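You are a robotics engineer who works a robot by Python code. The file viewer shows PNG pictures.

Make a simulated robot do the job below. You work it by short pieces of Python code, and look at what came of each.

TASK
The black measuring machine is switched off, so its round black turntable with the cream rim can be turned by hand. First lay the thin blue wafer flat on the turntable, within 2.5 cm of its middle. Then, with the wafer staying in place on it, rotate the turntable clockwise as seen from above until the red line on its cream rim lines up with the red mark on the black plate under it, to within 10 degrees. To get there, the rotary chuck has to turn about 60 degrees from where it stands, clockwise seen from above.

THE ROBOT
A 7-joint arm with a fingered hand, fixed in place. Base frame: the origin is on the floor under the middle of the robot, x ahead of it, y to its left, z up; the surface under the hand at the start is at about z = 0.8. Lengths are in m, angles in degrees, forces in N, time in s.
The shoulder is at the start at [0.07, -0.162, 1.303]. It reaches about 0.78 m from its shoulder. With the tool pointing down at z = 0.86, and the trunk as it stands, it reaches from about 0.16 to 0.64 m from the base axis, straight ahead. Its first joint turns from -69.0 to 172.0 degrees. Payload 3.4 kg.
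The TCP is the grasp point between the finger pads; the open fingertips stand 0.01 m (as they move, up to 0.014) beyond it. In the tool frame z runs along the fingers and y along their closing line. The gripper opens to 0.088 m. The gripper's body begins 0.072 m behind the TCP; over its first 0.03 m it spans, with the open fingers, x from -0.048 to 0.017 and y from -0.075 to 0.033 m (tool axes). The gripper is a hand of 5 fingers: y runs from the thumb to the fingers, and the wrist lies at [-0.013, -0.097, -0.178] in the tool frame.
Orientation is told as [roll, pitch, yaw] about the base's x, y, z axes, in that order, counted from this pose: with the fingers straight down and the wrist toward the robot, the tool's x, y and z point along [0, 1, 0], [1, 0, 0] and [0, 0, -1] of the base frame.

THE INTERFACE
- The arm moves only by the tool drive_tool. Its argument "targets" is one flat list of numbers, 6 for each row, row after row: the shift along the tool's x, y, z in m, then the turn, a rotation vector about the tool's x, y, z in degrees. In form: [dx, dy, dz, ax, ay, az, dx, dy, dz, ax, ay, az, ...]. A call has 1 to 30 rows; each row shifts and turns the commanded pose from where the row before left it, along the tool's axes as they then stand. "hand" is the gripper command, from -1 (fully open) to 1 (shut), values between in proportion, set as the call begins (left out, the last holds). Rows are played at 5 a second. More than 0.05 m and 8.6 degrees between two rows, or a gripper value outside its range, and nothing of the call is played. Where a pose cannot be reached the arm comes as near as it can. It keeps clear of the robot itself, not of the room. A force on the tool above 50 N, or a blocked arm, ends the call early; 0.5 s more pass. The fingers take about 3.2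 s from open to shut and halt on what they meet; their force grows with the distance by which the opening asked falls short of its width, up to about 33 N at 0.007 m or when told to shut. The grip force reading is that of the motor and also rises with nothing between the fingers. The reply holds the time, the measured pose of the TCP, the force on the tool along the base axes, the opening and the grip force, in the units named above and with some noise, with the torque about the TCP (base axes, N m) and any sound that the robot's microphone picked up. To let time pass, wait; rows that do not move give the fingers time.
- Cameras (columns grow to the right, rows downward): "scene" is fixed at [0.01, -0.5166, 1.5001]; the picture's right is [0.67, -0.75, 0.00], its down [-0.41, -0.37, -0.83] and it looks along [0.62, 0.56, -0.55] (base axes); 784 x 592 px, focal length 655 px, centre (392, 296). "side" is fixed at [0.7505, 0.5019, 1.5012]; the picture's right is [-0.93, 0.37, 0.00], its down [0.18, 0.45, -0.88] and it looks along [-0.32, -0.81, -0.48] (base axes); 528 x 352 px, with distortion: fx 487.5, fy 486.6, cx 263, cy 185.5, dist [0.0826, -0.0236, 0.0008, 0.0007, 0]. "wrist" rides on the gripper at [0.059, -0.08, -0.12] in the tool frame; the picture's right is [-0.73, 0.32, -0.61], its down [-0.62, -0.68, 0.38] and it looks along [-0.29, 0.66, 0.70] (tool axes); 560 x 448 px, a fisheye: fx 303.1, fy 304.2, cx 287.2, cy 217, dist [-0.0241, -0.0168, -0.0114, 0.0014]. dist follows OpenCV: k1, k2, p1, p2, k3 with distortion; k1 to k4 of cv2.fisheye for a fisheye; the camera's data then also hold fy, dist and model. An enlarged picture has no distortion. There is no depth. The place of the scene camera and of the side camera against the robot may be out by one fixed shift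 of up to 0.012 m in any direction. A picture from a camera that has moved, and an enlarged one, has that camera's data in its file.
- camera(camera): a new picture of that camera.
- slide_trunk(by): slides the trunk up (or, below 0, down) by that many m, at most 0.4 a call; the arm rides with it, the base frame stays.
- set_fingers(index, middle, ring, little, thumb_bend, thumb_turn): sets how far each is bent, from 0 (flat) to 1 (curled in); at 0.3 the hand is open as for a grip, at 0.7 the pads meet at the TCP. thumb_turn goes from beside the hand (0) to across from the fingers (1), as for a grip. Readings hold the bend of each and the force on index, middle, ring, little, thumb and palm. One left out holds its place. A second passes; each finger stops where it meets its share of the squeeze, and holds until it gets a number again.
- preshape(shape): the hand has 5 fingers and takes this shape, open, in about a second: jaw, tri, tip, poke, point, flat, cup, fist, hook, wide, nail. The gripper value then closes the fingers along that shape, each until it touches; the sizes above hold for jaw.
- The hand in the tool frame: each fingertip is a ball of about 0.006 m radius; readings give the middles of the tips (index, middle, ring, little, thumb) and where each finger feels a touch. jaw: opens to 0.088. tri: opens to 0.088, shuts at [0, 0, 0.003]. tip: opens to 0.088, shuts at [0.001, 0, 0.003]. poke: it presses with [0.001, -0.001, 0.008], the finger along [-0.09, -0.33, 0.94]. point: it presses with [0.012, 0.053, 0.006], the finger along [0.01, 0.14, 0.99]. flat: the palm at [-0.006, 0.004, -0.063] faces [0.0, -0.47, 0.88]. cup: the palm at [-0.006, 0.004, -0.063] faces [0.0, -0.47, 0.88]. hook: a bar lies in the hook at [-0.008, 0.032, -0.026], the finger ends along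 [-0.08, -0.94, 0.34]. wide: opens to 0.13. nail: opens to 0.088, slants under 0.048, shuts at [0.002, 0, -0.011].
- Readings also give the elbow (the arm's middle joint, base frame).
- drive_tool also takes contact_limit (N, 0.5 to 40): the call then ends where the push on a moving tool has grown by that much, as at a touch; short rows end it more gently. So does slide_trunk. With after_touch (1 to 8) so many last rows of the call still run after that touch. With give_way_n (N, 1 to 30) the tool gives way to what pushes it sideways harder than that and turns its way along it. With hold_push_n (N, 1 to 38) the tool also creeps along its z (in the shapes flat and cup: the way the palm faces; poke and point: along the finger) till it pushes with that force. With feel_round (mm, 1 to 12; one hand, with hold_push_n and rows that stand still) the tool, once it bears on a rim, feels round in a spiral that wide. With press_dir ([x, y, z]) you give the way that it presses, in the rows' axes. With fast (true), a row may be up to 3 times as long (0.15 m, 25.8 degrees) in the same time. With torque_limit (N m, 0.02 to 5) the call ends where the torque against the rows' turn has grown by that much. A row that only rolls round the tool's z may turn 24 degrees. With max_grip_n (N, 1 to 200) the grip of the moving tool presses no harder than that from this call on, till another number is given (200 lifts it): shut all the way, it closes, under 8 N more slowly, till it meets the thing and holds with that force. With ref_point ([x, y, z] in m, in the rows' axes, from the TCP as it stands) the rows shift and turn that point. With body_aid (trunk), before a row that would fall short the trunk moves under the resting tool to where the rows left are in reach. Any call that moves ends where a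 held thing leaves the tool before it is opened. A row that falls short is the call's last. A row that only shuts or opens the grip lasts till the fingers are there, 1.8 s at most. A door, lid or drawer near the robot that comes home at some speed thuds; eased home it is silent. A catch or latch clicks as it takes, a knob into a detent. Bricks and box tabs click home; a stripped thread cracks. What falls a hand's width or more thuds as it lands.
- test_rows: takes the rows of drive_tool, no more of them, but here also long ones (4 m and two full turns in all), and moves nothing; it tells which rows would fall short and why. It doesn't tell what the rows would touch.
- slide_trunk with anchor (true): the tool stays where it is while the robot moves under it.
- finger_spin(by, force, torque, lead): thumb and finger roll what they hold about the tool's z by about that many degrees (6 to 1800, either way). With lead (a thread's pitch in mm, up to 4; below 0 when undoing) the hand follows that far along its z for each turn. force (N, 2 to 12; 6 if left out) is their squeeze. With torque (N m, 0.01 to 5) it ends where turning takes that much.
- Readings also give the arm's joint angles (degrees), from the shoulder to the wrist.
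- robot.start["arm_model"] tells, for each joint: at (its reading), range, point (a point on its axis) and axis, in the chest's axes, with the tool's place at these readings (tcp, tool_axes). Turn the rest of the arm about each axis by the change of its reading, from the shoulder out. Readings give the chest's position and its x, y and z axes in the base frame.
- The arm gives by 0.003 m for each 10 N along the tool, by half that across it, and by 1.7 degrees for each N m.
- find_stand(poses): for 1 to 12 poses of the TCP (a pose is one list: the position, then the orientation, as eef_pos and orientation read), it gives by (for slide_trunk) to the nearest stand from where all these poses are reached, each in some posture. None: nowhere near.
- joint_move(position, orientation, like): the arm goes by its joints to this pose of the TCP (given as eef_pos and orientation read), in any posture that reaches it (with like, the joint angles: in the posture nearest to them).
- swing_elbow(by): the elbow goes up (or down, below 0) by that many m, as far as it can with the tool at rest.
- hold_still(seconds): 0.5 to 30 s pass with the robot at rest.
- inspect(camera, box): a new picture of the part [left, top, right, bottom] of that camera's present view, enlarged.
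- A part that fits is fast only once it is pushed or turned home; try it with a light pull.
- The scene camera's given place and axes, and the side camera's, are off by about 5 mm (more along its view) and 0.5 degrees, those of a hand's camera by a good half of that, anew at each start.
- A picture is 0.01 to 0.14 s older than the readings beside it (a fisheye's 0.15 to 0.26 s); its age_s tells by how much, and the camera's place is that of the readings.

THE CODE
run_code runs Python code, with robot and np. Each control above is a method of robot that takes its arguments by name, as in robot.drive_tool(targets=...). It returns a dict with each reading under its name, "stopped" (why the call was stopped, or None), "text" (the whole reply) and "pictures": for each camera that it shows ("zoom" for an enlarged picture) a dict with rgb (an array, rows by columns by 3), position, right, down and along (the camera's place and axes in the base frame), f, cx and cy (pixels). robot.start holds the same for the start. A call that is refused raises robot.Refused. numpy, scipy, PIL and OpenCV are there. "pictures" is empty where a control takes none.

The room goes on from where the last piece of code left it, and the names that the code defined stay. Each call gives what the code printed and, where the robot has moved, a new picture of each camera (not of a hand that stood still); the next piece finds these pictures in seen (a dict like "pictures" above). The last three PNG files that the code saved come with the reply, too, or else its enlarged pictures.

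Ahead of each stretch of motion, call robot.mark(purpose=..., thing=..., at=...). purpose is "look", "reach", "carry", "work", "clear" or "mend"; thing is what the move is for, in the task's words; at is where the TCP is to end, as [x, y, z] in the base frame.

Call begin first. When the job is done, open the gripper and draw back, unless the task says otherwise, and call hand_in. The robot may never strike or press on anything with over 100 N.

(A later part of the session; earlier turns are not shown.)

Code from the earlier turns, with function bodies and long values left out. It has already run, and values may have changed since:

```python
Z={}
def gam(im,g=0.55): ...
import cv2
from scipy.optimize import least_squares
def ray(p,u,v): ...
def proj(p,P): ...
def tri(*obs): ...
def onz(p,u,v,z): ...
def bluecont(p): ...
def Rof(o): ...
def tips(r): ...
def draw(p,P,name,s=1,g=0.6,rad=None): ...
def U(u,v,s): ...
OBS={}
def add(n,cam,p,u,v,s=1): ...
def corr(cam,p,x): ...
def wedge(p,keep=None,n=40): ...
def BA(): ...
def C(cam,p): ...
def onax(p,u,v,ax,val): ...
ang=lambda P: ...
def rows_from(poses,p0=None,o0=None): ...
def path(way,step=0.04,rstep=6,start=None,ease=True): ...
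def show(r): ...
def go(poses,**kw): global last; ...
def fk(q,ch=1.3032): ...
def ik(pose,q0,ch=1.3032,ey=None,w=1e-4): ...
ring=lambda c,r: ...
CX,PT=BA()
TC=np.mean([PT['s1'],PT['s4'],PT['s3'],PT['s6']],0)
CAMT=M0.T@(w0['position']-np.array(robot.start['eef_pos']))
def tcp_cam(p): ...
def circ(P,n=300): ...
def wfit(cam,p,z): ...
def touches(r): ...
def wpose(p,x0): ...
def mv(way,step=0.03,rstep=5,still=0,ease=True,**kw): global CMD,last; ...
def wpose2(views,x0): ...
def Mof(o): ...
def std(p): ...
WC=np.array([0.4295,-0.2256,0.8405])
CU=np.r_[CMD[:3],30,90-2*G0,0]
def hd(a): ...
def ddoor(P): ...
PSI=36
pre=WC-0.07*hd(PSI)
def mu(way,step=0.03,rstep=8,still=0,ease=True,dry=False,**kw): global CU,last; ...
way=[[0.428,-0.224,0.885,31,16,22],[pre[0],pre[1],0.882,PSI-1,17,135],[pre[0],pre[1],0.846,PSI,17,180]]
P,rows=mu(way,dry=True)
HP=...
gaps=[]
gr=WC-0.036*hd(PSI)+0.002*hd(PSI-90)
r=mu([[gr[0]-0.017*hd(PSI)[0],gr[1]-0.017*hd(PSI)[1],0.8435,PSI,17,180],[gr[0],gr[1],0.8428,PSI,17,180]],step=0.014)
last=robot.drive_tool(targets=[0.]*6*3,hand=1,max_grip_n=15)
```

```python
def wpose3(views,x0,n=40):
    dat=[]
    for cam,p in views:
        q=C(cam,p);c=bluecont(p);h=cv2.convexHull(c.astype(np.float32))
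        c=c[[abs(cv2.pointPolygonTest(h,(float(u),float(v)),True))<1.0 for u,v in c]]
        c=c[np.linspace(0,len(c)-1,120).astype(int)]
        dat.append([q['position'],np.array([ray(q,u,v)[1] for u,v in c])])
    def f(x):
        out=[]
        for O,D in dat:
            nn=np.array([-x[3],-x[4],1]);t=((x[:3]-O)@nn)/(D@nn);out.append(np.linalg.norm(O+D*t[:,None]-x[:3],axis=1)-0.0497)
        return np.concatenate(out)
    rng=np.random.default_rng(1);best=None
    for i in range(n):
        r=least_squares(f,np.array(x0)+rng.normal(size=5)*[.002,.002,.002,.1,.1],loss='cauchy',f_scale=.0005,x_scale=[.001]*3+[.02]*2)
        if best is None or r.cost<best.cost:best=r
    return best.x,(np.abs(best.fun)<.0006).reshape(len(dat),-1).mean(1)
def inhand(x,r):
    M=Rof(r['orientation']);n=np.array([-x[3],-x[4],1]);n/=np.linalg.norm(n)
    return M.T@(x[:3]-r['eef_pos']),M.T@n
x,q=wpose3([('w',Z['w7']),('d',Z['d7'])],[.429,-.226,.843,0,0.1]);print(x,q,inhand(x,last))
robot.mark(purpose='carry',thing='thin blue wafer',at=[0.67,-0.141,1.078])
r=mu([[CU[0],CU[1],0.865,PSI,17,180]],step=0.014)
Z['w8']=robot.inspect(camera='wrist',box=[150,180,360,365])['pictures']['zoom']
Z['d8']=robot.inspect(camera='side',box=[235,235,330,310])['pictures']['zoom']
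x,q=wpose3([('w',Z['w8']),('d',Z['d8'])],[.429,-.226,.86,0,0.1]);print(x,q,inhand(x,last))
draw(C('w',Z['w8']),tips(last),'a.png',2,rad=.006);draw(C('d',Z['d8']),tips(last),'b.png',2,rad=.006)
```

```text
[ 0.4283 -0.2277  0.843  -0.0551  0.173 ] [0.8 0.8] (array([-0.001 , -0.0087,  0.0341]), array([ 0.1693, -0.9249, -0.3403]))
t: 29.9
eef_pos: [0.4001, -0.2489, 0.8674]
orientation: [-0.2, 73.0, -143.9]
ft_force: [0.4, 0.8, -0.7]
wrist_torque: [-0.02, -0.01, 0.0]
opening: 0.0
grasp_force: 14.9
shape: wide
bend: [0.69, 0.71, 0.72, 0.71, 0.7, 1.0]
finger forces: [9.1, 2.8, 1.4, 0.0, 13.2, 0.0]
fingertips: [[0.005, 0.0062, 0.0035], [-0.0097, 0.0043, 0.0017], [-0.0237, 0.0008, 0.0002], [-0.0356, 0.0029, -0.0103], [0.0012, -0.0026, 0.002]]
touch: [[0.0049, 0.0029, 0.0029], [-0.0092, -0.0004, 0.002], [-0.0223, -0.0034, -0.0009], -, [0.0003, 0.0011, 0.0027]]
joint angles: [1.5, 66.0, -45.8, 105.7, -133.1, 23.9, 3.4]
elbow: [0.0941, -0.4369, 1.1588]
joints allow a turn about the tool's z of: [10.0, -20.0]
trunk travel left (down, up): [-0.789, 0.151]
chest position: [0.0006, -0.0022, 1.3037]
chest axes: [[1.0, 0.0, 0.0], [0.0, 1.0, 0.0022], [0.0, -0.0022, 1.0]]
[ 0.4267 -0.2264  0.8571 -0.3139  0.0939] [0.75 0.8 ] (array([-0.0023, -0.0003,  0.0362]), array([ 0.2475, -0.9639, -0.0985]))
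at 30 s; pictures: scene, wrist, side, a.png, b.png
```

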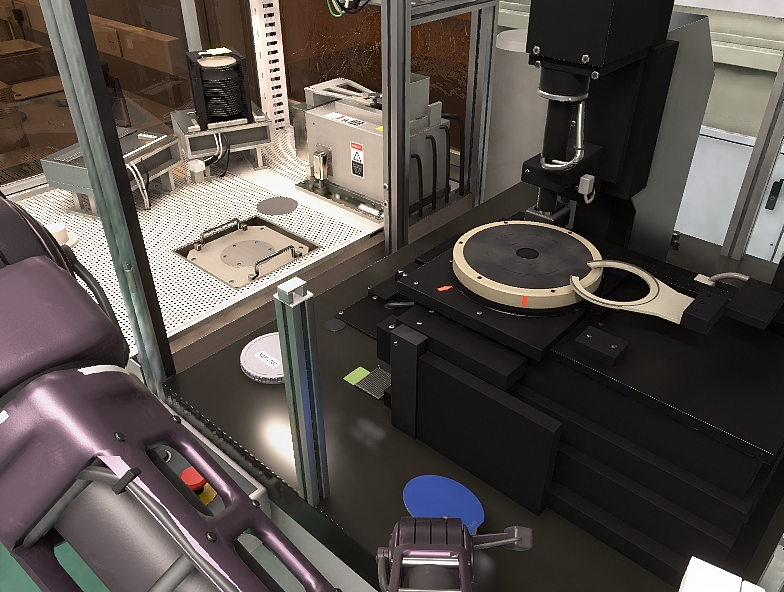

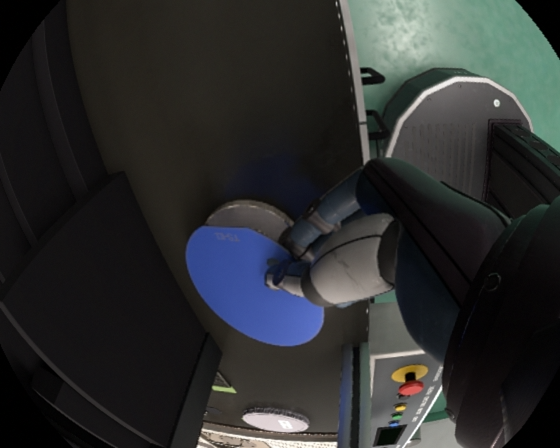

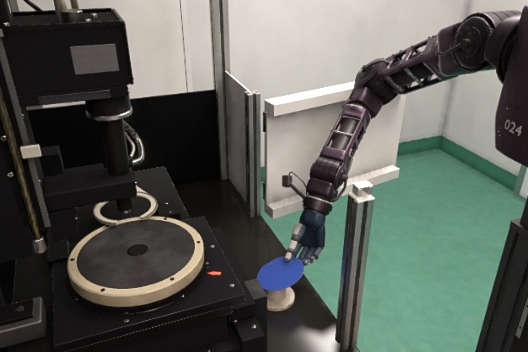

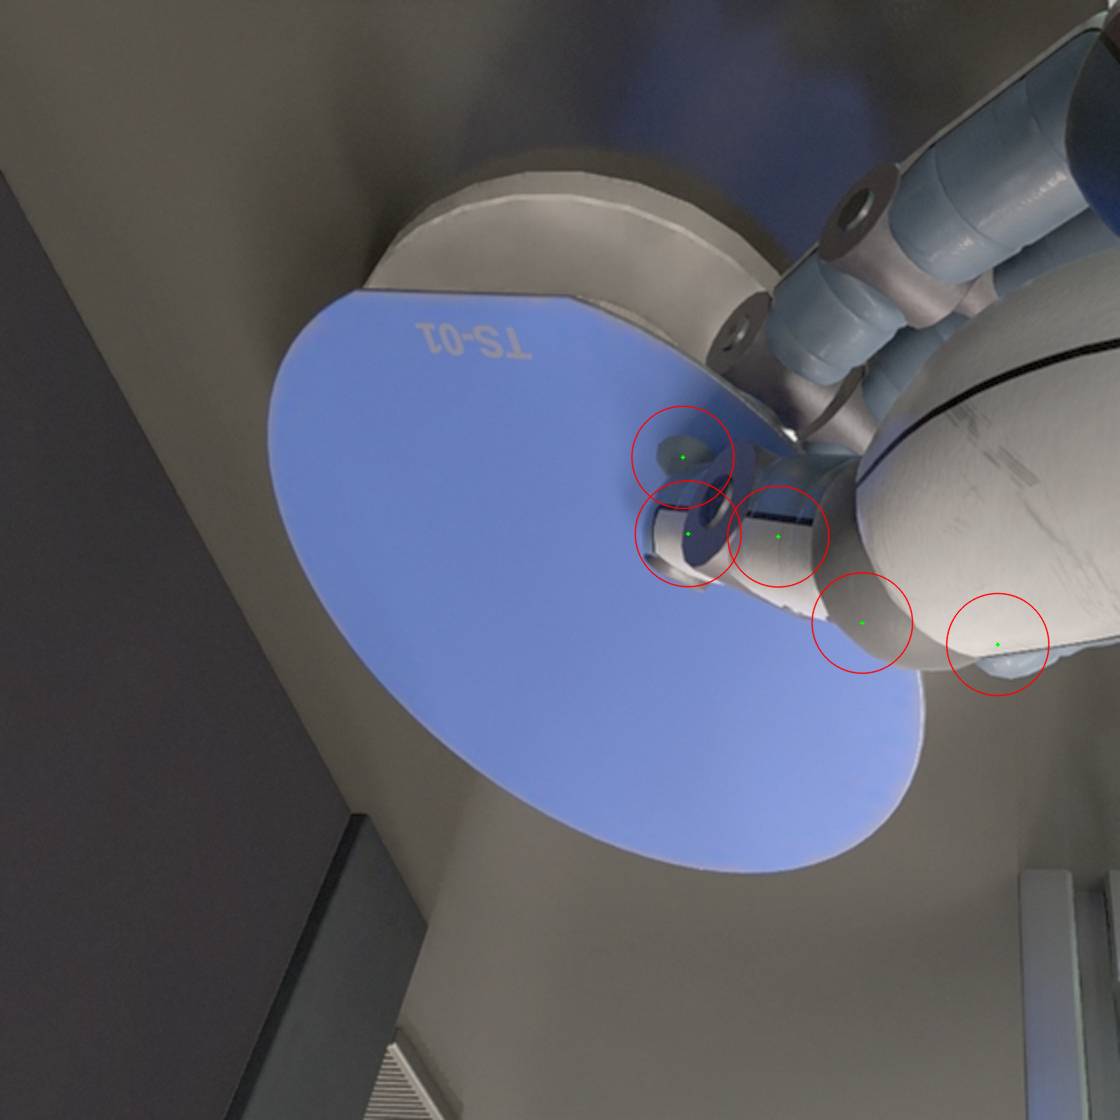

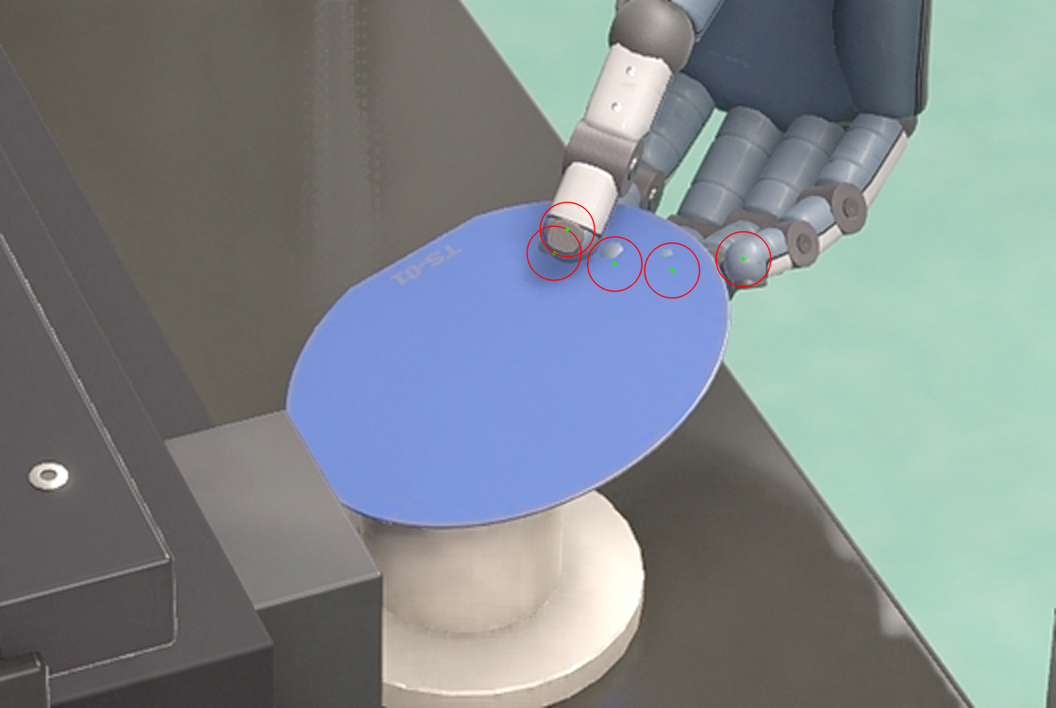

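```python
def wnow(x0,side=None):
    z=robot.inspect(camera='wrist',box=[150,180,360,365])['pictures']['zoom'];V=[('w',z)]
    if side is not None: V.append(('d',robot.inspect(camera='side',box=side)['pictures']['zoom']))
    x,q=wpose3(V,x0,n=15);print(x,q,inhand(x,last));return x,V
x,V=wnow(x,[235,235,330,310])
a,b=bluecont(Z['w8']),bluecont(V[0][1]);print(a.min(0),a.max(0),b.min(0),b.max(0))
draw(V[0][1],None,'a.png',1)
```

```text
[ 0.4267 -0.2264  0.8572 -0.3139  0.0935] [0.7417 0.8   ] (array([-0.0024, -0.0004,  0.0362]), array([ 0.2473, -0.964 , -0.0983]))
[135. 146.] [460. 435.] [134. 146.] [460. 436.]
at 30 s; pictures: a.png
```

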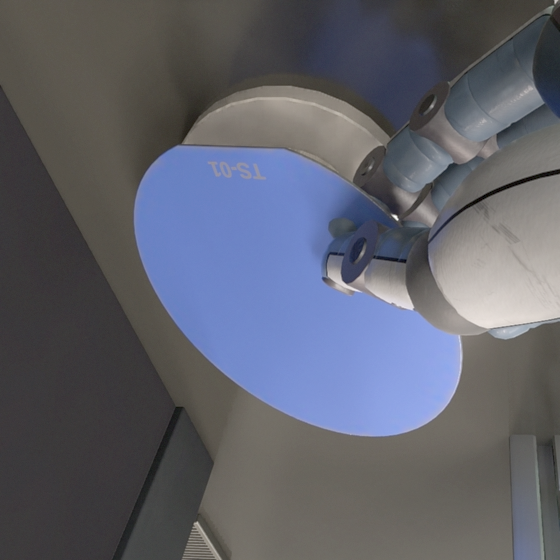

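```python
last=robot.slide_trunk(by=0.13);print(last['text'])
assert not last['stopped'] and last['finger forces'][4]>8
CU[2]+=0.13
way=[[0.42,-0.24,1.07,32,17,180],[0.50,-0.195,1.10,17,18,180],[0.605,-0.144,1.092,2,20,180]]
P,rows=mu(way,step=0.028,dry=True)
s=std(CU)
t=robot.test_rows(targets=rows_from([std(np.array(p)) for p in list(P)+[[0.672,-0.138,1.077,0,20,180],[0.669,-0.138,1.083,0,40,180],[0.62,-0.19,1.062,30,40,180],[0.61,-0.141,1.062,0,40,180],[0.62,-0.09,1.062,-30,40,180]]],s[:3],s[3:]))['text'];print(t)
if t.startswith('every'):
    r=mu(way,step=0.028)
```

```text
t: 32.0
eef_pos: [0.4005, -0.2498, 0.9955]
orientation: [-0.3, 73.0, -144.0]
ft_force: [0.7, 0.3, -1.4]
wrist_torque: [-0.02, 0.01, 0.02]
opening: 0.0
grasp_force: 14.9
shape: wide
bend: [0.69, 0.71, 0.72, 0.71, 0.7, 1.0]
finger forces: [8.9, 2.7, 1.2, 0.1, 12.6, 0.0]
fingertips: [[0.0016, 0.0071, 0.0036], [-0.0104, 0.0044, 0.0027], [-0.0237, 0.0008, 0.0002], [-0.0356, 0.0029, -0.0103], [-0.001, -0.0026, 0.0022]]
touch: [[0.0027, 0.0029, 0.0041], [-0.0085, 0.0006, 0.0028], [-0.0217, -0.0043, -0.0001], -, [-0.0008, 0.0007, 0.0021]]
joint angles: [2.0, 66.1, -46.6, 105.6, -133.3, 23.6, 3.8]
elbow: [0.0949, -0.4315, 1.2936]
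trunk travel left (down, up): [-0.919, 0.021]
chest position: [-0.0012, -0.0031, 1.4325]
chest axes: [[1.0, 0.0, -0.0001], [0.0, 1.0, 0.0023], [0.0001, -0.0023, 1.0]]
every row is in reach
fingertips at the last pose, as now bent (base frame): [[0.616, -0.091, 1.056], [0.623, -0.082, 1.058], [0.629, -0.07, 1.062], [0.628, -0.055, 1.067], [0.622, -0.092, 1.064]]
t: 35.1
eef_pos: [0.6036, -0.1459, 1.0904]
orientation: [-0.1, 70.2, -177.9]
ft_force: [-0.4, 0.5, -0.1]
wrist_torque: [0.0, -0.03, -0.02]
opening: 0.0
grasp_force: 15.1
shape: wide
bend: [0.7, 0.71, 0.72, 0.71, 0.7, 1.0]
finger forces: [10.3, 3.1, 1.1, 0.0, 13.2, 0.0]
fingertips: [[0.0009, 0.0058, 0.0026], [-0.0088, 0.0043, 0.002], [-0.0237, 0.0008, 0.0002], [-0.0356, 0.0029, -0.0103], [-0.0007, -0.0025, 0.002]]
touch: [[0.0015, 0.0026, 0.0023], [-0.0069, 0.0007, 0.0019], [-0.0222, -0.0042, 0.0005], -, [-0.0025, 0.0012, 0.0019]]
joint angles: [44.6, 33.2, -59.1, 90.8, -151.0, 68.8, 48.6]
elbow: [0.2702, -0.311, 1.2507]
joints allow a turn about the tool's z of: [180.0, -30.0]
trunk travel left (down, up): [-0.919, 0.021]
chest position: [0.0011, -0.0016, 1.4344]
chest axes: [[1.0, 0.0, -0.0009], [0.0, 1.0, 0.0015], [0.0009, -0.0015, 1.0]]
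at 35 s; pictures: scene, wrist, side
```

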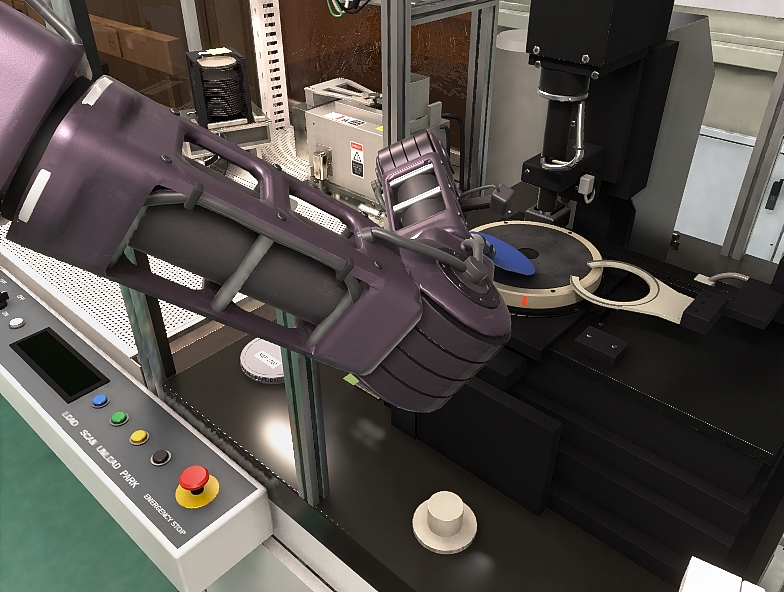

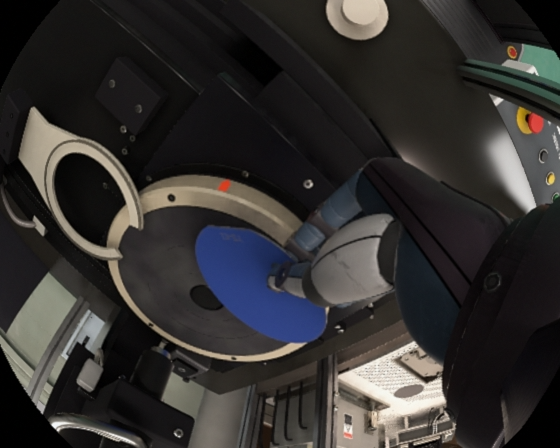

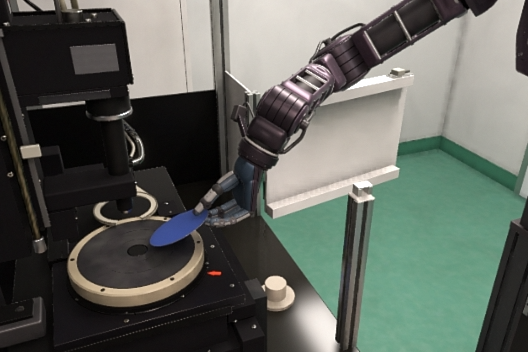

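```python
Z['w9']=robot.inspect(camera='wrist',box=[100,160,350,385])['pictures']['zoom']
Z['d9']=robot.inspect(camera='side',box=[135,165,270,260])['pictures']['zoom']
names=['s1','s2','s3','s4','s6','plate screw','mark_tip','sc6']
draw(C('w',Z['w9']),np.array([PT[k] for k in names]+[TC,[0.7119,-0.1553,1.1127]]),'a.png',2);draw(C('d',Z['d9']),tips(last),'b.png',2,rad=.006)
print(dict(zip(names,(proj(C('w',Z['w9']),np.array([PT[k] for k in names]))*2).round())),tcp_cam(Z['w9']),std(CU))
x,q=wpose3([('w',Z['w9']),('d',Z['d9'])],[.637,-.142,1.078,-.25,0.25],n=12);print(x,q,inhand(x,last))
```

```text
{'s1': array([910., 408.]), 's2': array([950., 711.]), 's3': array([675., 815.]), 's4': array([348., 706.]), 's6': array([455., 228.]), 'plate screw': array([942., 181.]), 'mark_tip': array([1045.,  432.]), 'sc6': array([1242.,  478.])} (array([ 0.6024, -0.1456,  1.0882]), array([  -0.0758,   70.3074, -178.1197])) [   0.605   -0.144    1.092    0.      70.    -178.   ]
[ 0.6363 -0.1405  1.0773 -0.4153  0.2735] [0.45   0.4667] (array([-0.0041,  0.0012,  0.0353]), array([ 0.2584, -0.9653,  0.0375]))
at 35 s; pictures: a.png, b.png
```

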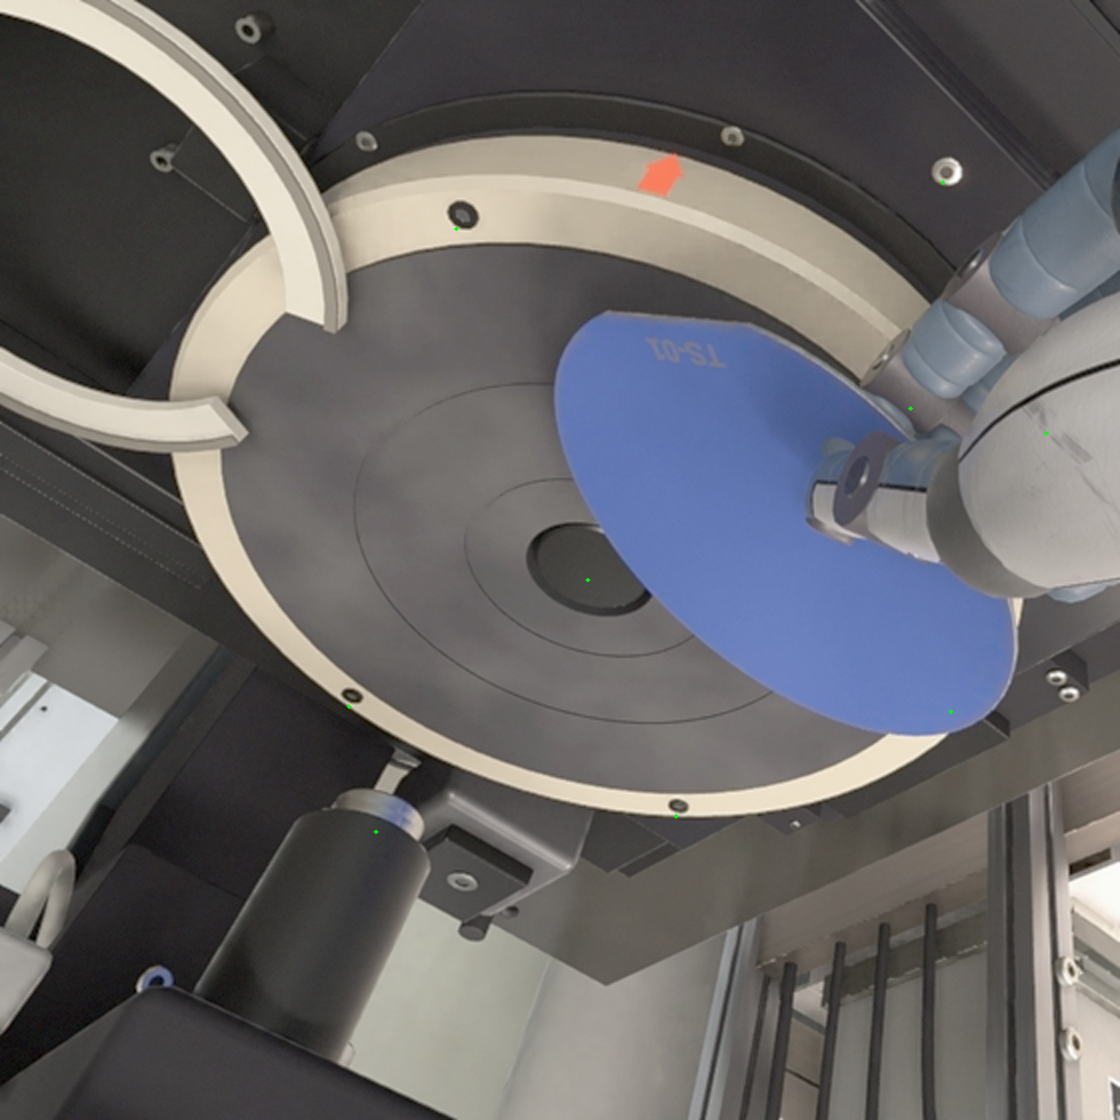

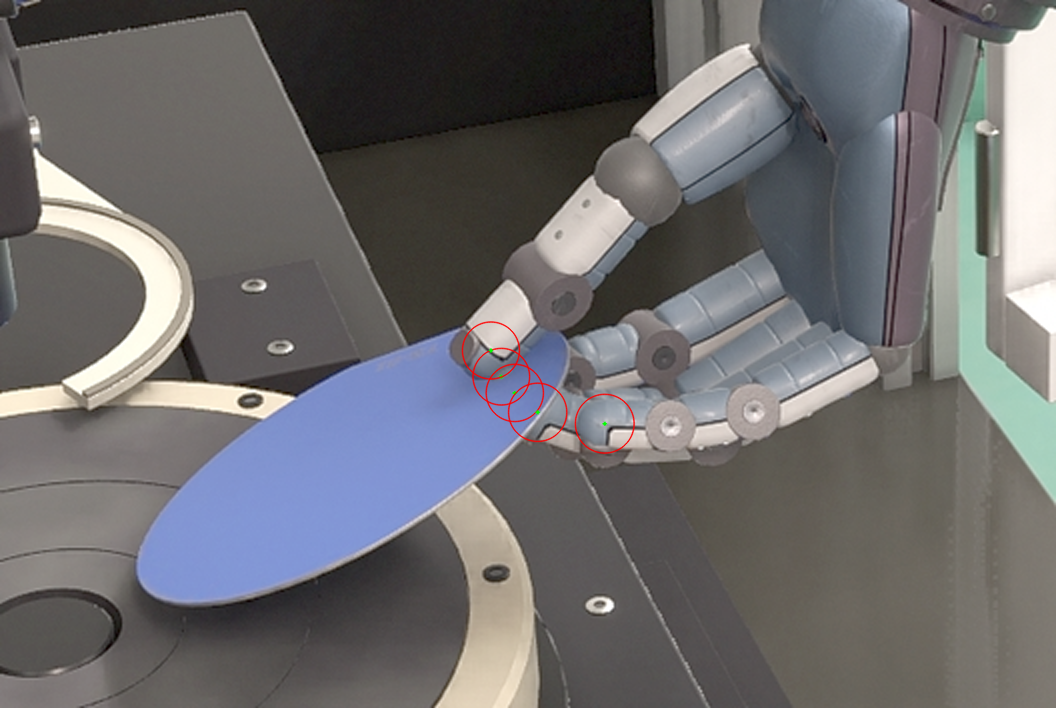

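```python
w9=C('w',Z['w9'])
ob={'s6':(463,214),'s4':(352,695),'s3':(678,805),'plate screw':(947,171)}
def f(t): return np.concatenate([np.cross(PT[k]+t-w9['position'],ray(w9,*U(*uv,2))[1]) for k,uv in ob.items()])
r_=least_squares(f,np.zeros(3));print('shift',r_.x,np.abs(r_.fun).max(),'TC',TC+r_.x,'rel tcp',TC+r_.x-tcp_cam(Z['w9'])[0])
for k,uv in ob.items(): print(k,tri((w9,*U(*uv,2)),*[(C(c,p),u,v) for c,p,u,v in OBS[k]]))
print([tcp_cam(robot.camera(camera='wrist')['pictures']['wrist'])[0] for i in range(4)],tcp_cam(seen['wrist'])[0],CAMT)
print('lens',tri((C('s',Z['s_o']),*U(668,1046,2)),(C('d',Z['d_o']),*U(970,993,3))))
```

```text
shift [-0.0017 -0.0009 -0.0021] 0.000336401160840466 TC [ 0.7029 -0.1417  1.0459] rel tcp [ 0.1005  0.0039 -0.0423]
s6 (array([ 0.6465, -0.2144,  1.0473]), [0.0017305297758561486, 0.0011355892731900474, 0.0008932694922336479])
s4 (array([ 0.7963, -0.1545,  1.0471]), [0.00161431771750632, 0.001204113827048127, 0.0006436175127927312])
s3 (array([ 0.7616, -0.0683,  1.0472]), [0.0015758841001515206, 0.001214797952905116, 0.0005710377679952155])
plate screw (array([ 0.5839, -0.1503,  1.0172]), [0.001291982746202656, 0.0008282094054293546, 0.0008592776448494038])
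[array([ 0.6024, -0.1456,  1.0882]), array([ 0.6024, -0.1456,  1.0882]), array([ 0.6024, -0.1456,  1.0882]), array([ 0.6024, -0.1456,  1.0882])] [ 0.6024 -0.1456  1.0882] [ 0.0595 -0.0808 -0.1195]
lens (array([ 0.712 , -0.1556,  1.1126]), [8.380555684993643e-06, 8.380555685011519e-06])
at 35 s; pictures: none, as the robot has not moved
```

```python
TCc=np.array([0.7055,-0.140,1.0495])
r=mu([[0.664,-0.139,1.091,0,19,180],[0.673,-0.138,1.0785,0,20,180]],step=0.018)
Z['w10']=robot.inspect(camera='wrist',box=[130,130,380,385])['pictures']['zoom']
Z['d10']=robot.inspect(camera='side',box=[90,175,240,285])['pictures']['zoom']
draw(C('w',Z['w10']),np.array([PT[k] for k in names]+[TC]),'a.png',2);draw(C('d',Z['d10']),tips(last),'b.png',2,rad=.006)
x,q=wpose3([('w',Z['w10']),('d',Z['d10'])],[.705,-.136,1.066,-.3,0.25],n=12);print(x,q,inhand(x,last),tcp_cam(Z['w10']))
```

```text
t: 37.5
eef_pos: [0.6727, -0.1393, 1.0783]
orientation: [0.0, 70.0, -179.8]
ft_force: [0.1, 0.7, 0.4]
wrist_torque: [-0.02, 0.0, 0.01]
opening: 0.0
grasp_force: 14.9
shape: wide
bend: [0.7, 0.71, 0.71, 0.71, 0.7, 1.0]
finger forces: [10.1, 2.4, 1.5, 0.0, 13.2, 0.1]
fingertips: [[0.0009, 0.0058, 0.0026], [-0.0088, 0.0056, 0.0021], [-0.0237, 0.0008, 0.0002], [-0.0356, 0.0029, -0.0103], [-0.0007, -0.0025, 0.002]]
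touch: [[0.0016, 0.0041, 0.0035], [-0.0078, 0.0005, 0.0024], [-0.0222, -0.0031, 0.0005], -, [-0.0015, 0.0006, 0.003]]
joint angles: [53.4, 23.0, -62.9, 65.9, -146.5, 59.7, 42.8]
elbow: [0.3115, -0.2609, 1.2674]
joints allow a turn about the tool's z of: [200.0, -110.0]
trunk travel left (down, up): [-0.919, 0.021]
chest position: [0.0014, -0.0013, 1.434]
chest axes: [[1.0, 0.0, -0.0011], [0.0, 1.0, 0.0013], [0.0011, -0.0013, 1.0]]
[ 0.7069 -0.135   1.0672 -0.3161  0.262 ] [0.6333 0.6417] (array([-0.0042, -0.0013,  0.036 ]), array([ 0.2434, -0.969 , -0.0424])) (array([ 0.6719, -0.1394,  1.0774]), array([ -0.0675,  69.9992, 179.9643]))
at 38 s; pictures: scene, wrist, side, a.png, b.png
```

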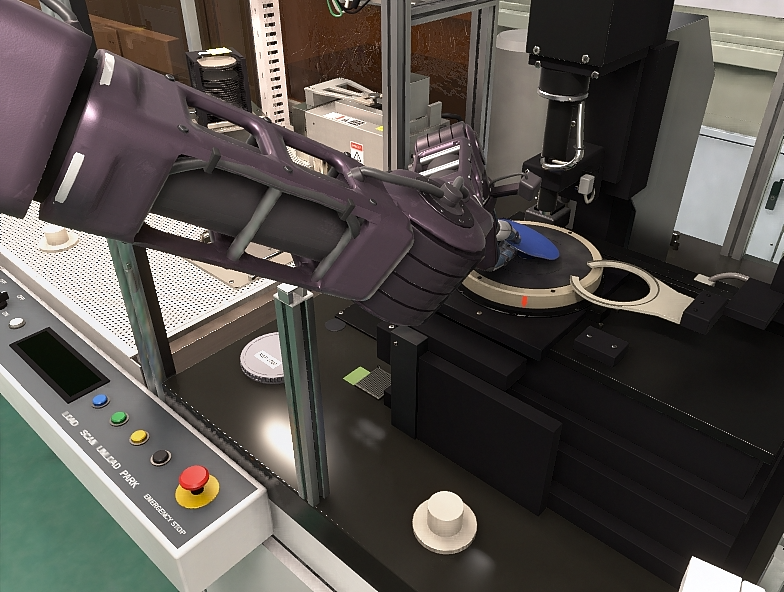

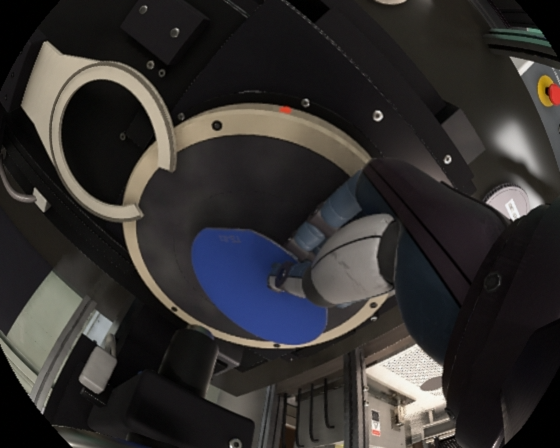

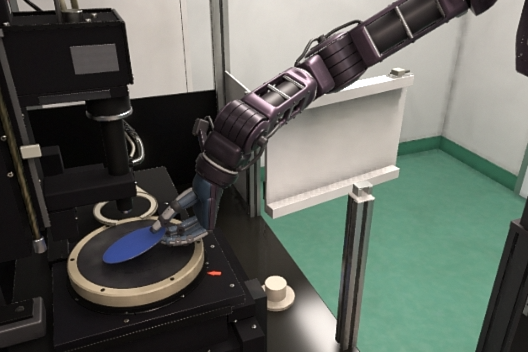

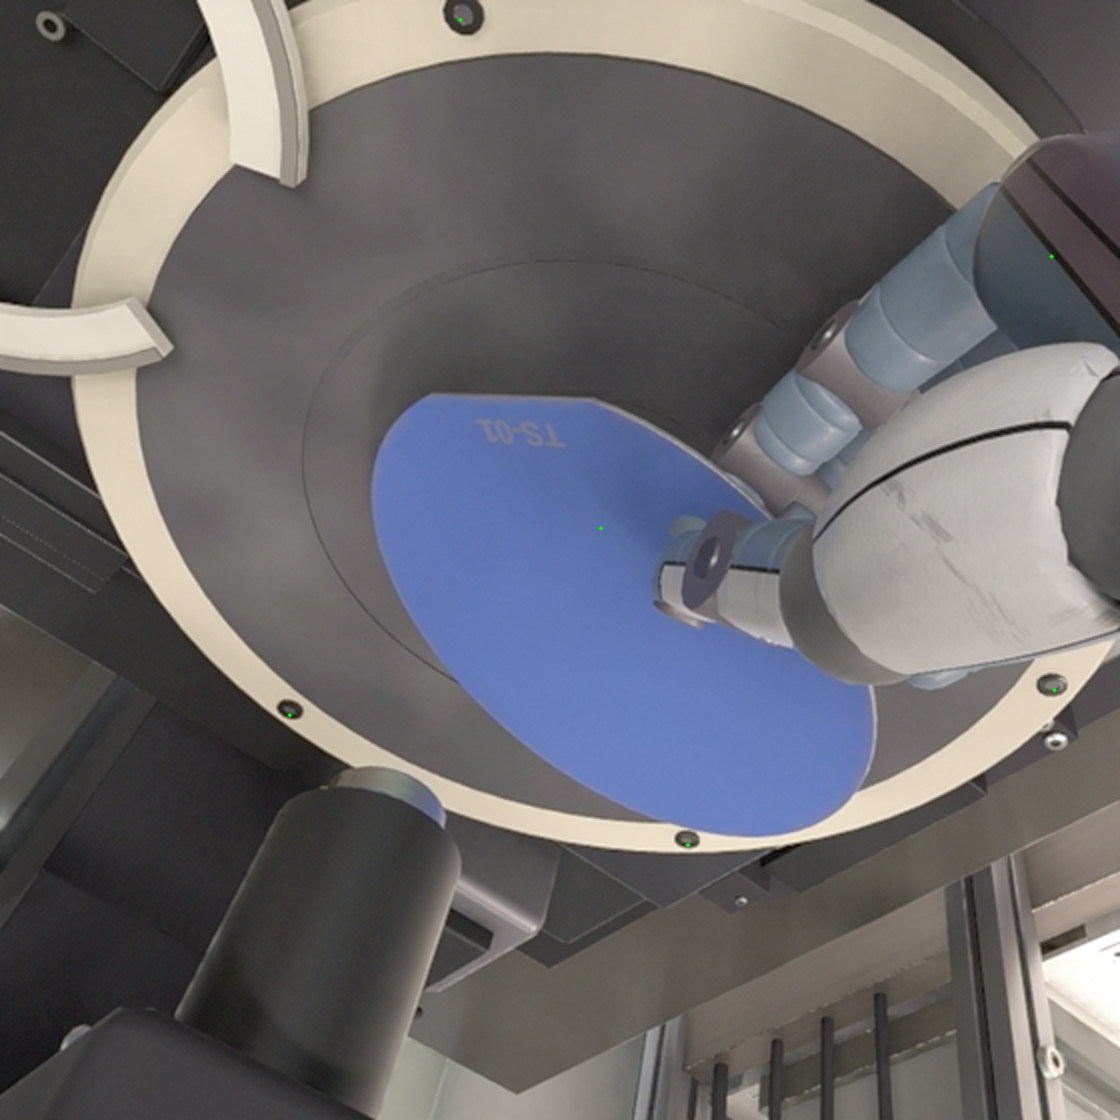

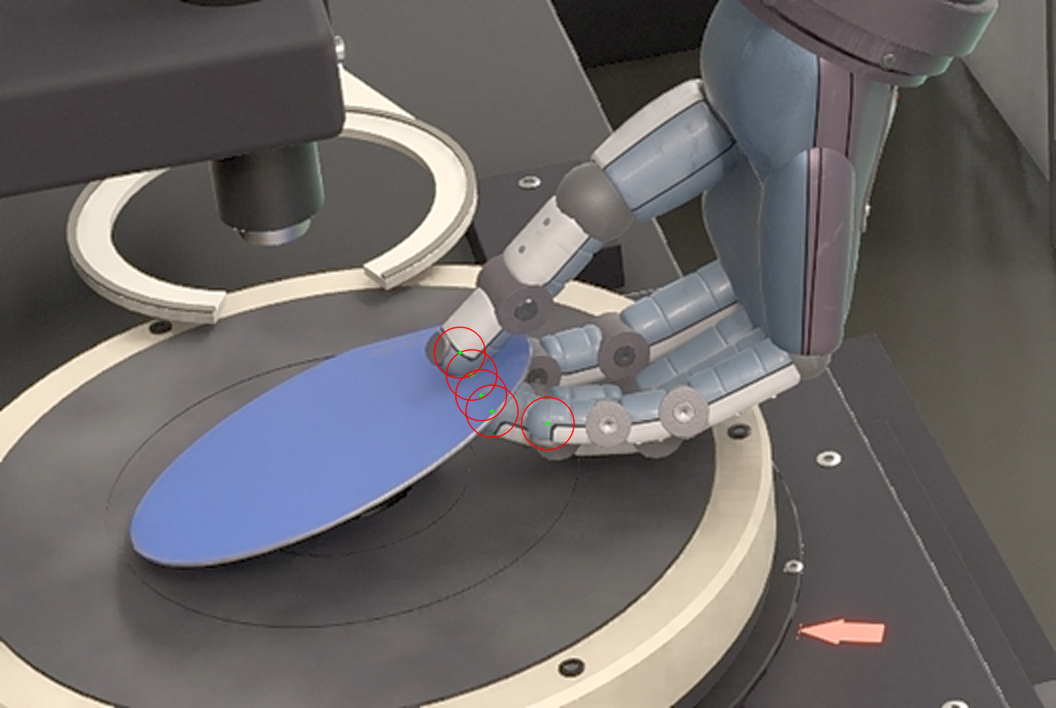

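```python
robot.mark(purpose='clear',thing='thin blue wafer',at=[0.669,-0.138,1.084])
r=mu([[0.669,-0.138,1.084,0,40,180]],rstep=5,still=3,hand=0.23);print(tips(r))
Z['w11']=robot.inspect(camera='wrist',box=[150,150,400,420])['pictures']['zoom']
Z['d11']=robot.inspect(camera='side',box=[90,175,240,285])['pictures']['zoom']
draw(C('w',Z['w11']),np.array([TC]),'a.png',2);draw(C('d',Z['d11']),tips(last),'b.png',2,rad=.006)
x,q=wpose3([('w',Z['w11']),('d',Z['d11'])],[.70,-.136,1.055,-.1,0.0],n=12);print(x,q)
```

```text
t: 39.5
eef_pos: [0.6687, -0.1382, 1.0851]
orientation: [0.0, 50.1, -179.7]
ft_force: [0.1, -0.6, -0.3]
mean force: [0.31, -0.21, 0.2]
wrist_torque: [-0.01, -0.02, -0.03]
opening: 0.049
grasp_force: 0.1
shape: wide
bend: [0.47, 0.48, 0.47, 0.48, 0.49, 1.0]
finger forces: [0.1, 0.0, 0.0, 0.0, 0.0, 0.0]
fingertips: [[0.0056, 0.0307, 0.0036], [-0.0098, 0.0311, 0.003], [-0.0229, 0.031, 0.0003], [-0.0351, 0.0327, -0.0102], [0.0003, -0.0322, 0.0022]]
joint angles: [63.9, 15.5, -64.0, 47.1, -126.9, 73.8, 27.9]
elbow: [0.3489, -0.2167, 1.3102]
joints allow a turn about the tool's z of: [180.0, -130.0]
trunk travel left (down, up): [-0.919, 0.021]
chest position: [0.0023, -0.0021, 1.4329]
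chest axes: [[1.0, 0.0, -0.0013], [0.0, 1.0, 0.0012], [0.0013, -0.0012, 1.0]]
[[ 0.6518 -0.1439  1.0592]
 [ 0.651  -0.1285  1.0593]
 [ 0.6489 -0.1154  1.0611]
 [ 0.6397 -0.1033  1.0666]
 [ 0.691  -0.1384  1.1084]]
[ 0.7065 -0.1317  1.0506  0.0031  0.0118] [0.4917 0.725 ]
at 40 s; pictures: scene, wrist, side, a.png, b.png
```

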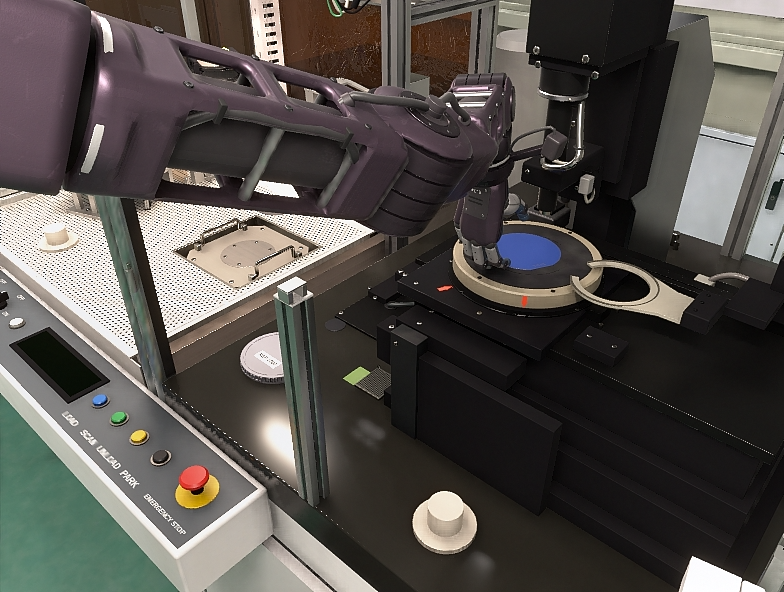

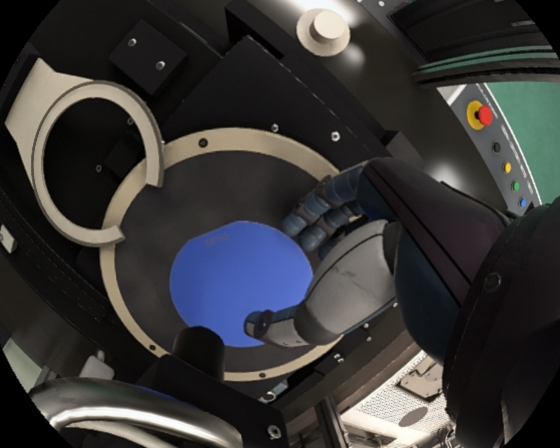

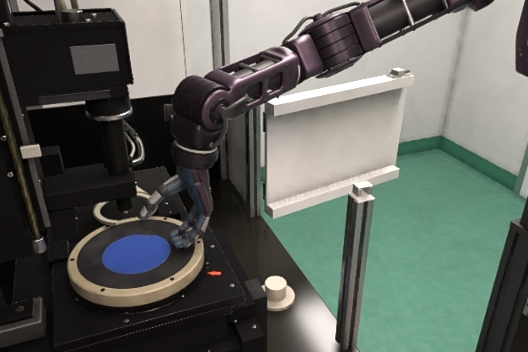

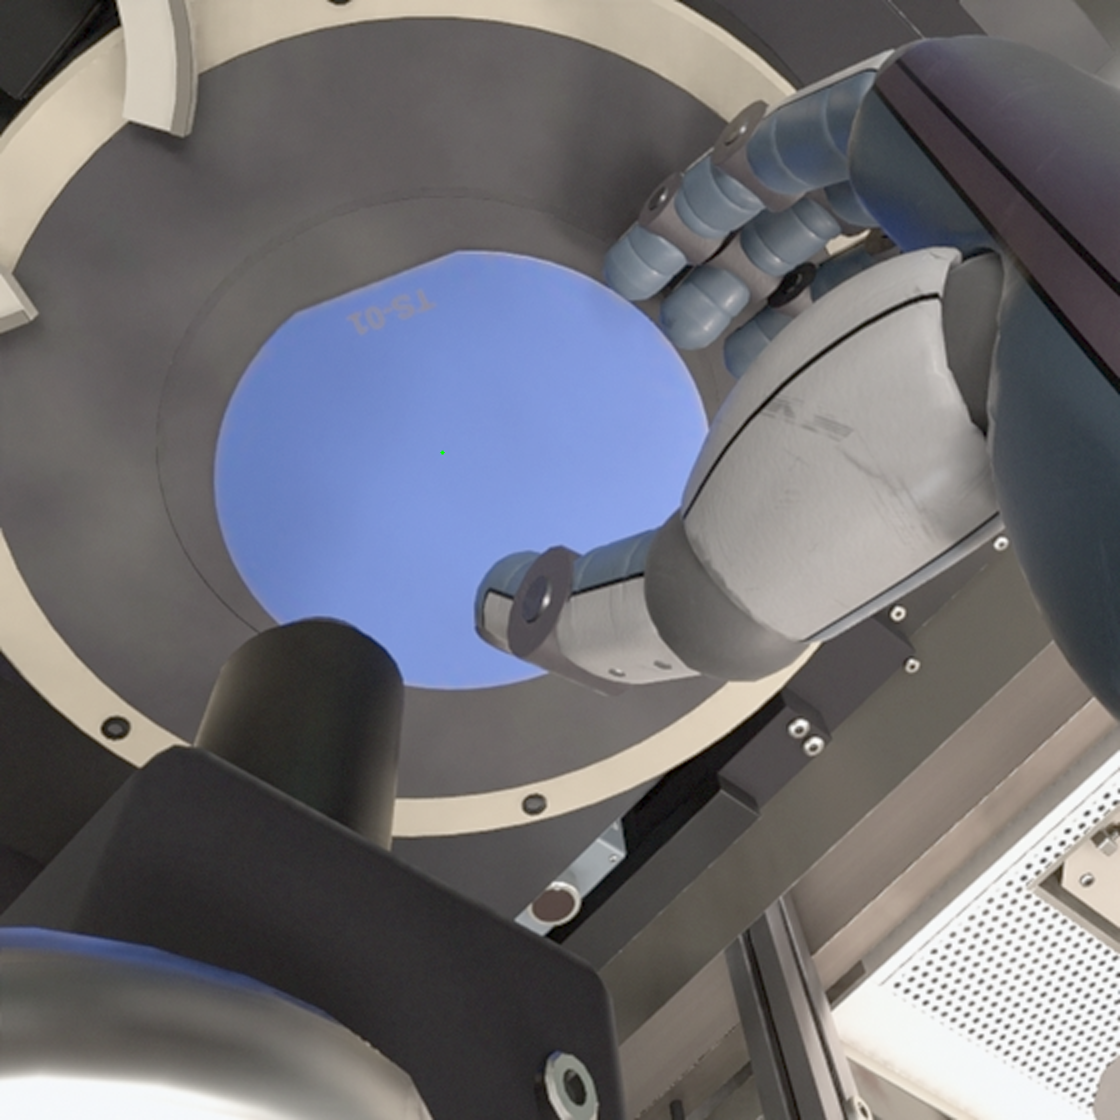

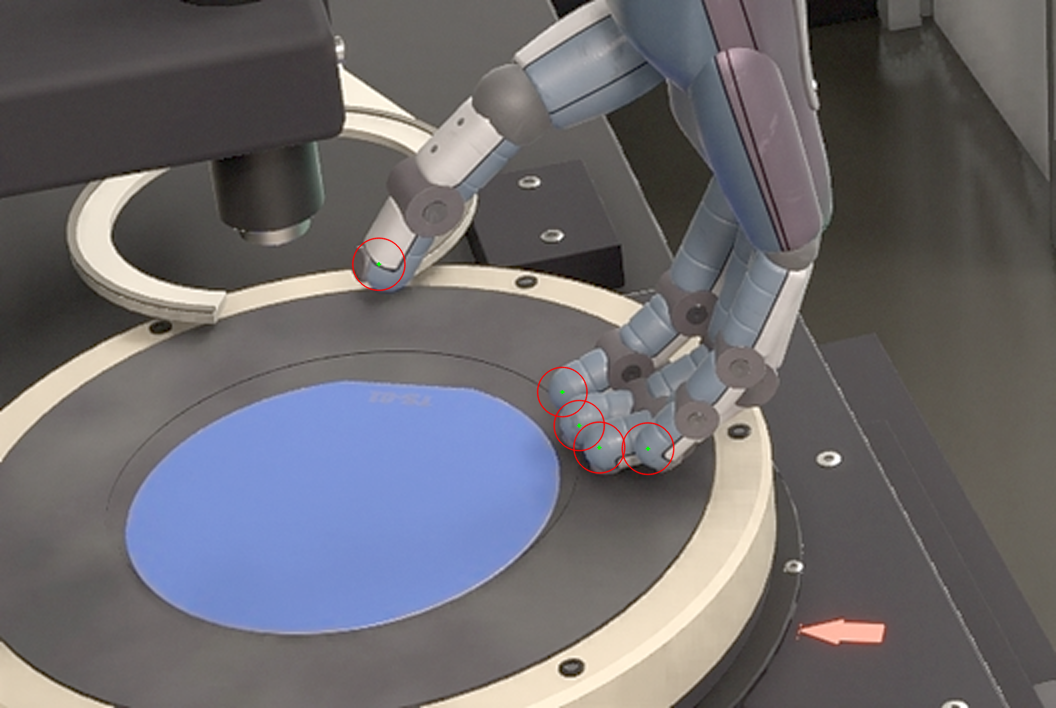

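```python
FT=np.array([-0.002,0.031,0.0033])
def rim(a,r,z,th=40):
    o=[a-180,th,180];p=TCc+r*hd(a);p[2]=z
    return list(p-Mof(o)@FT)+o
way=[rim(195,0.098,1.066),rim(208,0.119,1.056),rim(210,0.115,1.0378)]
P,rows=mu(way,step=0.02,rstep=7,dry=True)
X=np.array([p[:3]+Mof(p[3:])@FT-TCc for p in P]);print(np.c_[np.linalg.norm(X[:,:2],axis=1),X[:,2]].T)
print('cam',np.array([p[:3]+Mof(p[3:])@[.059,-.08,-.12] for p in P]).T)
robot.mark(purpose='reach',thing='cream rim of the turntable',at=[float(a) for a in rim(210,0.1105,1.0378)[:3]])
r=mu(way,step=0.02,rstep=7)
assert not r['stopped'] and max(r['finger forces'])<1
PD=[0,-float(np.sin(np.radians(40))),float(np.cos(np.radians(40)))]
last=robot.drive_tool(targets=[0.]*6*4,hold_push_n=5,press_dir=PD);print(last['text'])
def polar(X): X=np.atleast_2d(X)-TC;return np.c_[np.linalg.norm(X[:,:2],axis=1),np.degrees(np.arctan2(X[:,1],X[:,0]))%360,X[:,2]]
print(polar(tips(last)))
```

```text
[[ 0.0593  0.07    0.0863  0.0997  0.1105  0.119   0.1167  0.115 ]
 [ 0.0104  0.0133  0.0159  0.0164  0.0137  0.0053 -0.0061 -0.0117]]
cam [[ 0.6246  0.6172  0.608   0.6042  0.6053  0.6092  0.614   0.6164]
 [-0.1999 -0.2064 -0.2184 -0.2325 -0.2481 -0.2608 -0.2618 -0.2619]
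 [ 1.2242  1.2271  1.2297  1.2302  1.2275  1.2191  1.2077  1.2021]]
t: 41.4
eef_pos: [0.6213, -0.1887, 1.0643]
orientation: [-0.3, 49.8, -150.0]
ft_force: [-1.3, 0.3, -0.5]
wrist_torque: [-0.04, -0.01, 0.03]
opening: 0.049
grasp_force: 0.0
shape: wide
bend: [0.47, 0.48, 0.47, 0.48, 0.49, 1.0]
finger forces: [0.1, 0.0, 0.0, 0.1, 0.1, 0.0]
fingertips: [[0.0056, 0.0307, 0.0036], [-0.0098, 0.0311, 0.003], [-0.0229, 0.031, 0.0003], [-0.0351, 0.0327, -0.0102], [0.0003, -0.0322, 0.0022]]
joint angles: [63.4, 34.4, -77.5, 63.9, -108.1, 65.0, -1.0]
elbow: [0.318, -0.3129, 1.3184]
joints allow a turn about the tool's z of: [330.0, -70.0]
trunk travel left (down, up): [-0.919, 0.021]
chest position: [0.0006, -0.0022, 1.4342]
chest axes: [[1.0, 0.0, -0.0014], [0.0, 1.0, 0.0014], [0.0014, -0.0014, 1.0]]
t: 42.6
eef_pos: [0.6264, -0.1853, 1.0642]
orientation: [-0.3, 49.8, -150.1]
ft_force: [0.3, 0.0, 0.8]
mean force: [-0.04, -0.22, -0.34]
wrist_torque: [0.0, -0.02, 0.05]
opening: 0.049
grasp_force: 0.1
shape: wide
bend: [0.47, 0.48, 0.47, 0.48, 0.49, 1.0]
finger forces: [0.0, 0.0, 0.0, 0.0, 0.1, 0.0]
fingertips: [[0.0056, 0.0307, 0.0036], [-0.0098, 0.0311, 0.003], [-0.0229, 0.031, 0.0003], [-0.0351, 0.0327, -0.0102], [0.0003, -0.0322, 0.0022]]
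joint angles: [63.7, 32.7, -77.4, 61.1, -107.9, 65.0, -2.1]
elbow: [0.3192, -0.3018, 1.3208]
joints allow a turn about the tool's z of: [70.0, -70.0]
trunk travel left (down, up): [-0.919, 0.021]
chest position: [0.0003, -0.0025, 1.4342]
chest axes: [[1.0, 0.0, -0.0012], [0.0, 1.0, 0.0016], [0.0012, -0.0016, 1.0]]
[[  0.1072 212.6685  -0.0096]
 [  0.1083 204.4848  -0.0095]
 [  0.1123 197.9234  -0.0076]
 [  0.1242 193.3152  -0.0021]
 [  0.0675 209.8012   0.0394]]
at 43 s; pictures: scene, wrist, side
```

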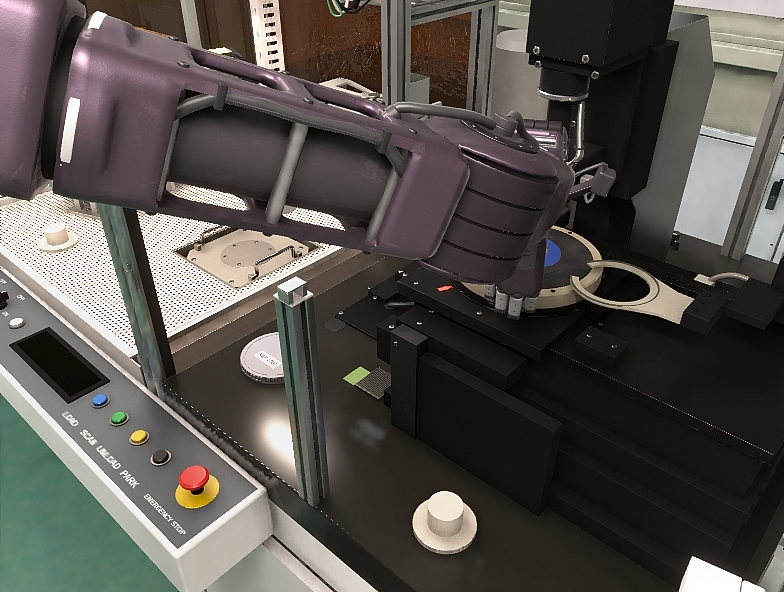

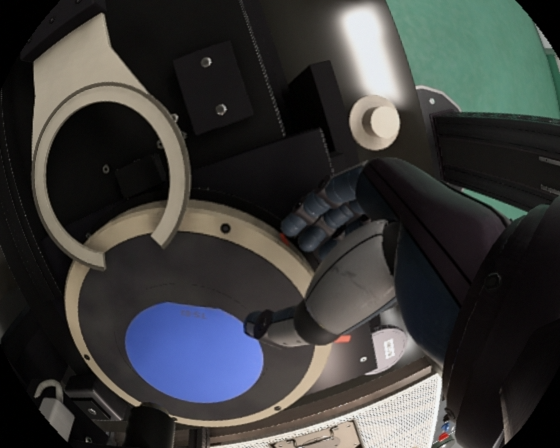

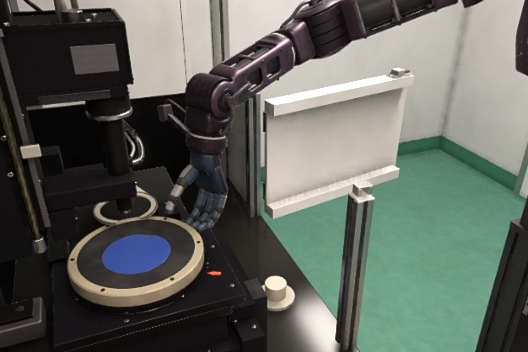

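```python
Z['w12']=robot.inspect(camera='wrist',box=[205,185,350,300])['pictures']['zoom']
Z['d12']=robot.inspect(camera='side',box=[150,190,240,260])['pictures']['zoom']
Z['s12']=robot.inspect(camera='scene',box=[470,260,570,335])['pictures']['zoom']
draw(C('w',Z['w12']),np.vstack([tips(last),PT['s6']]),'a.png',2,rad=.006);draw(C('d',Z['d12']),tips(last),'b.png',2,rad=.006);draw(C('s',Z['s12']),tips(last),'c.png',1,rad=.006)
print(tcp_cam(Z['w12']))
```

```text
(array([ 0.6244, -0.1867,  1.0637]), array([  -0.0981,   49.8115, -150.2866]))
at 43 s; pictures: a.png, b.png, c.png
```

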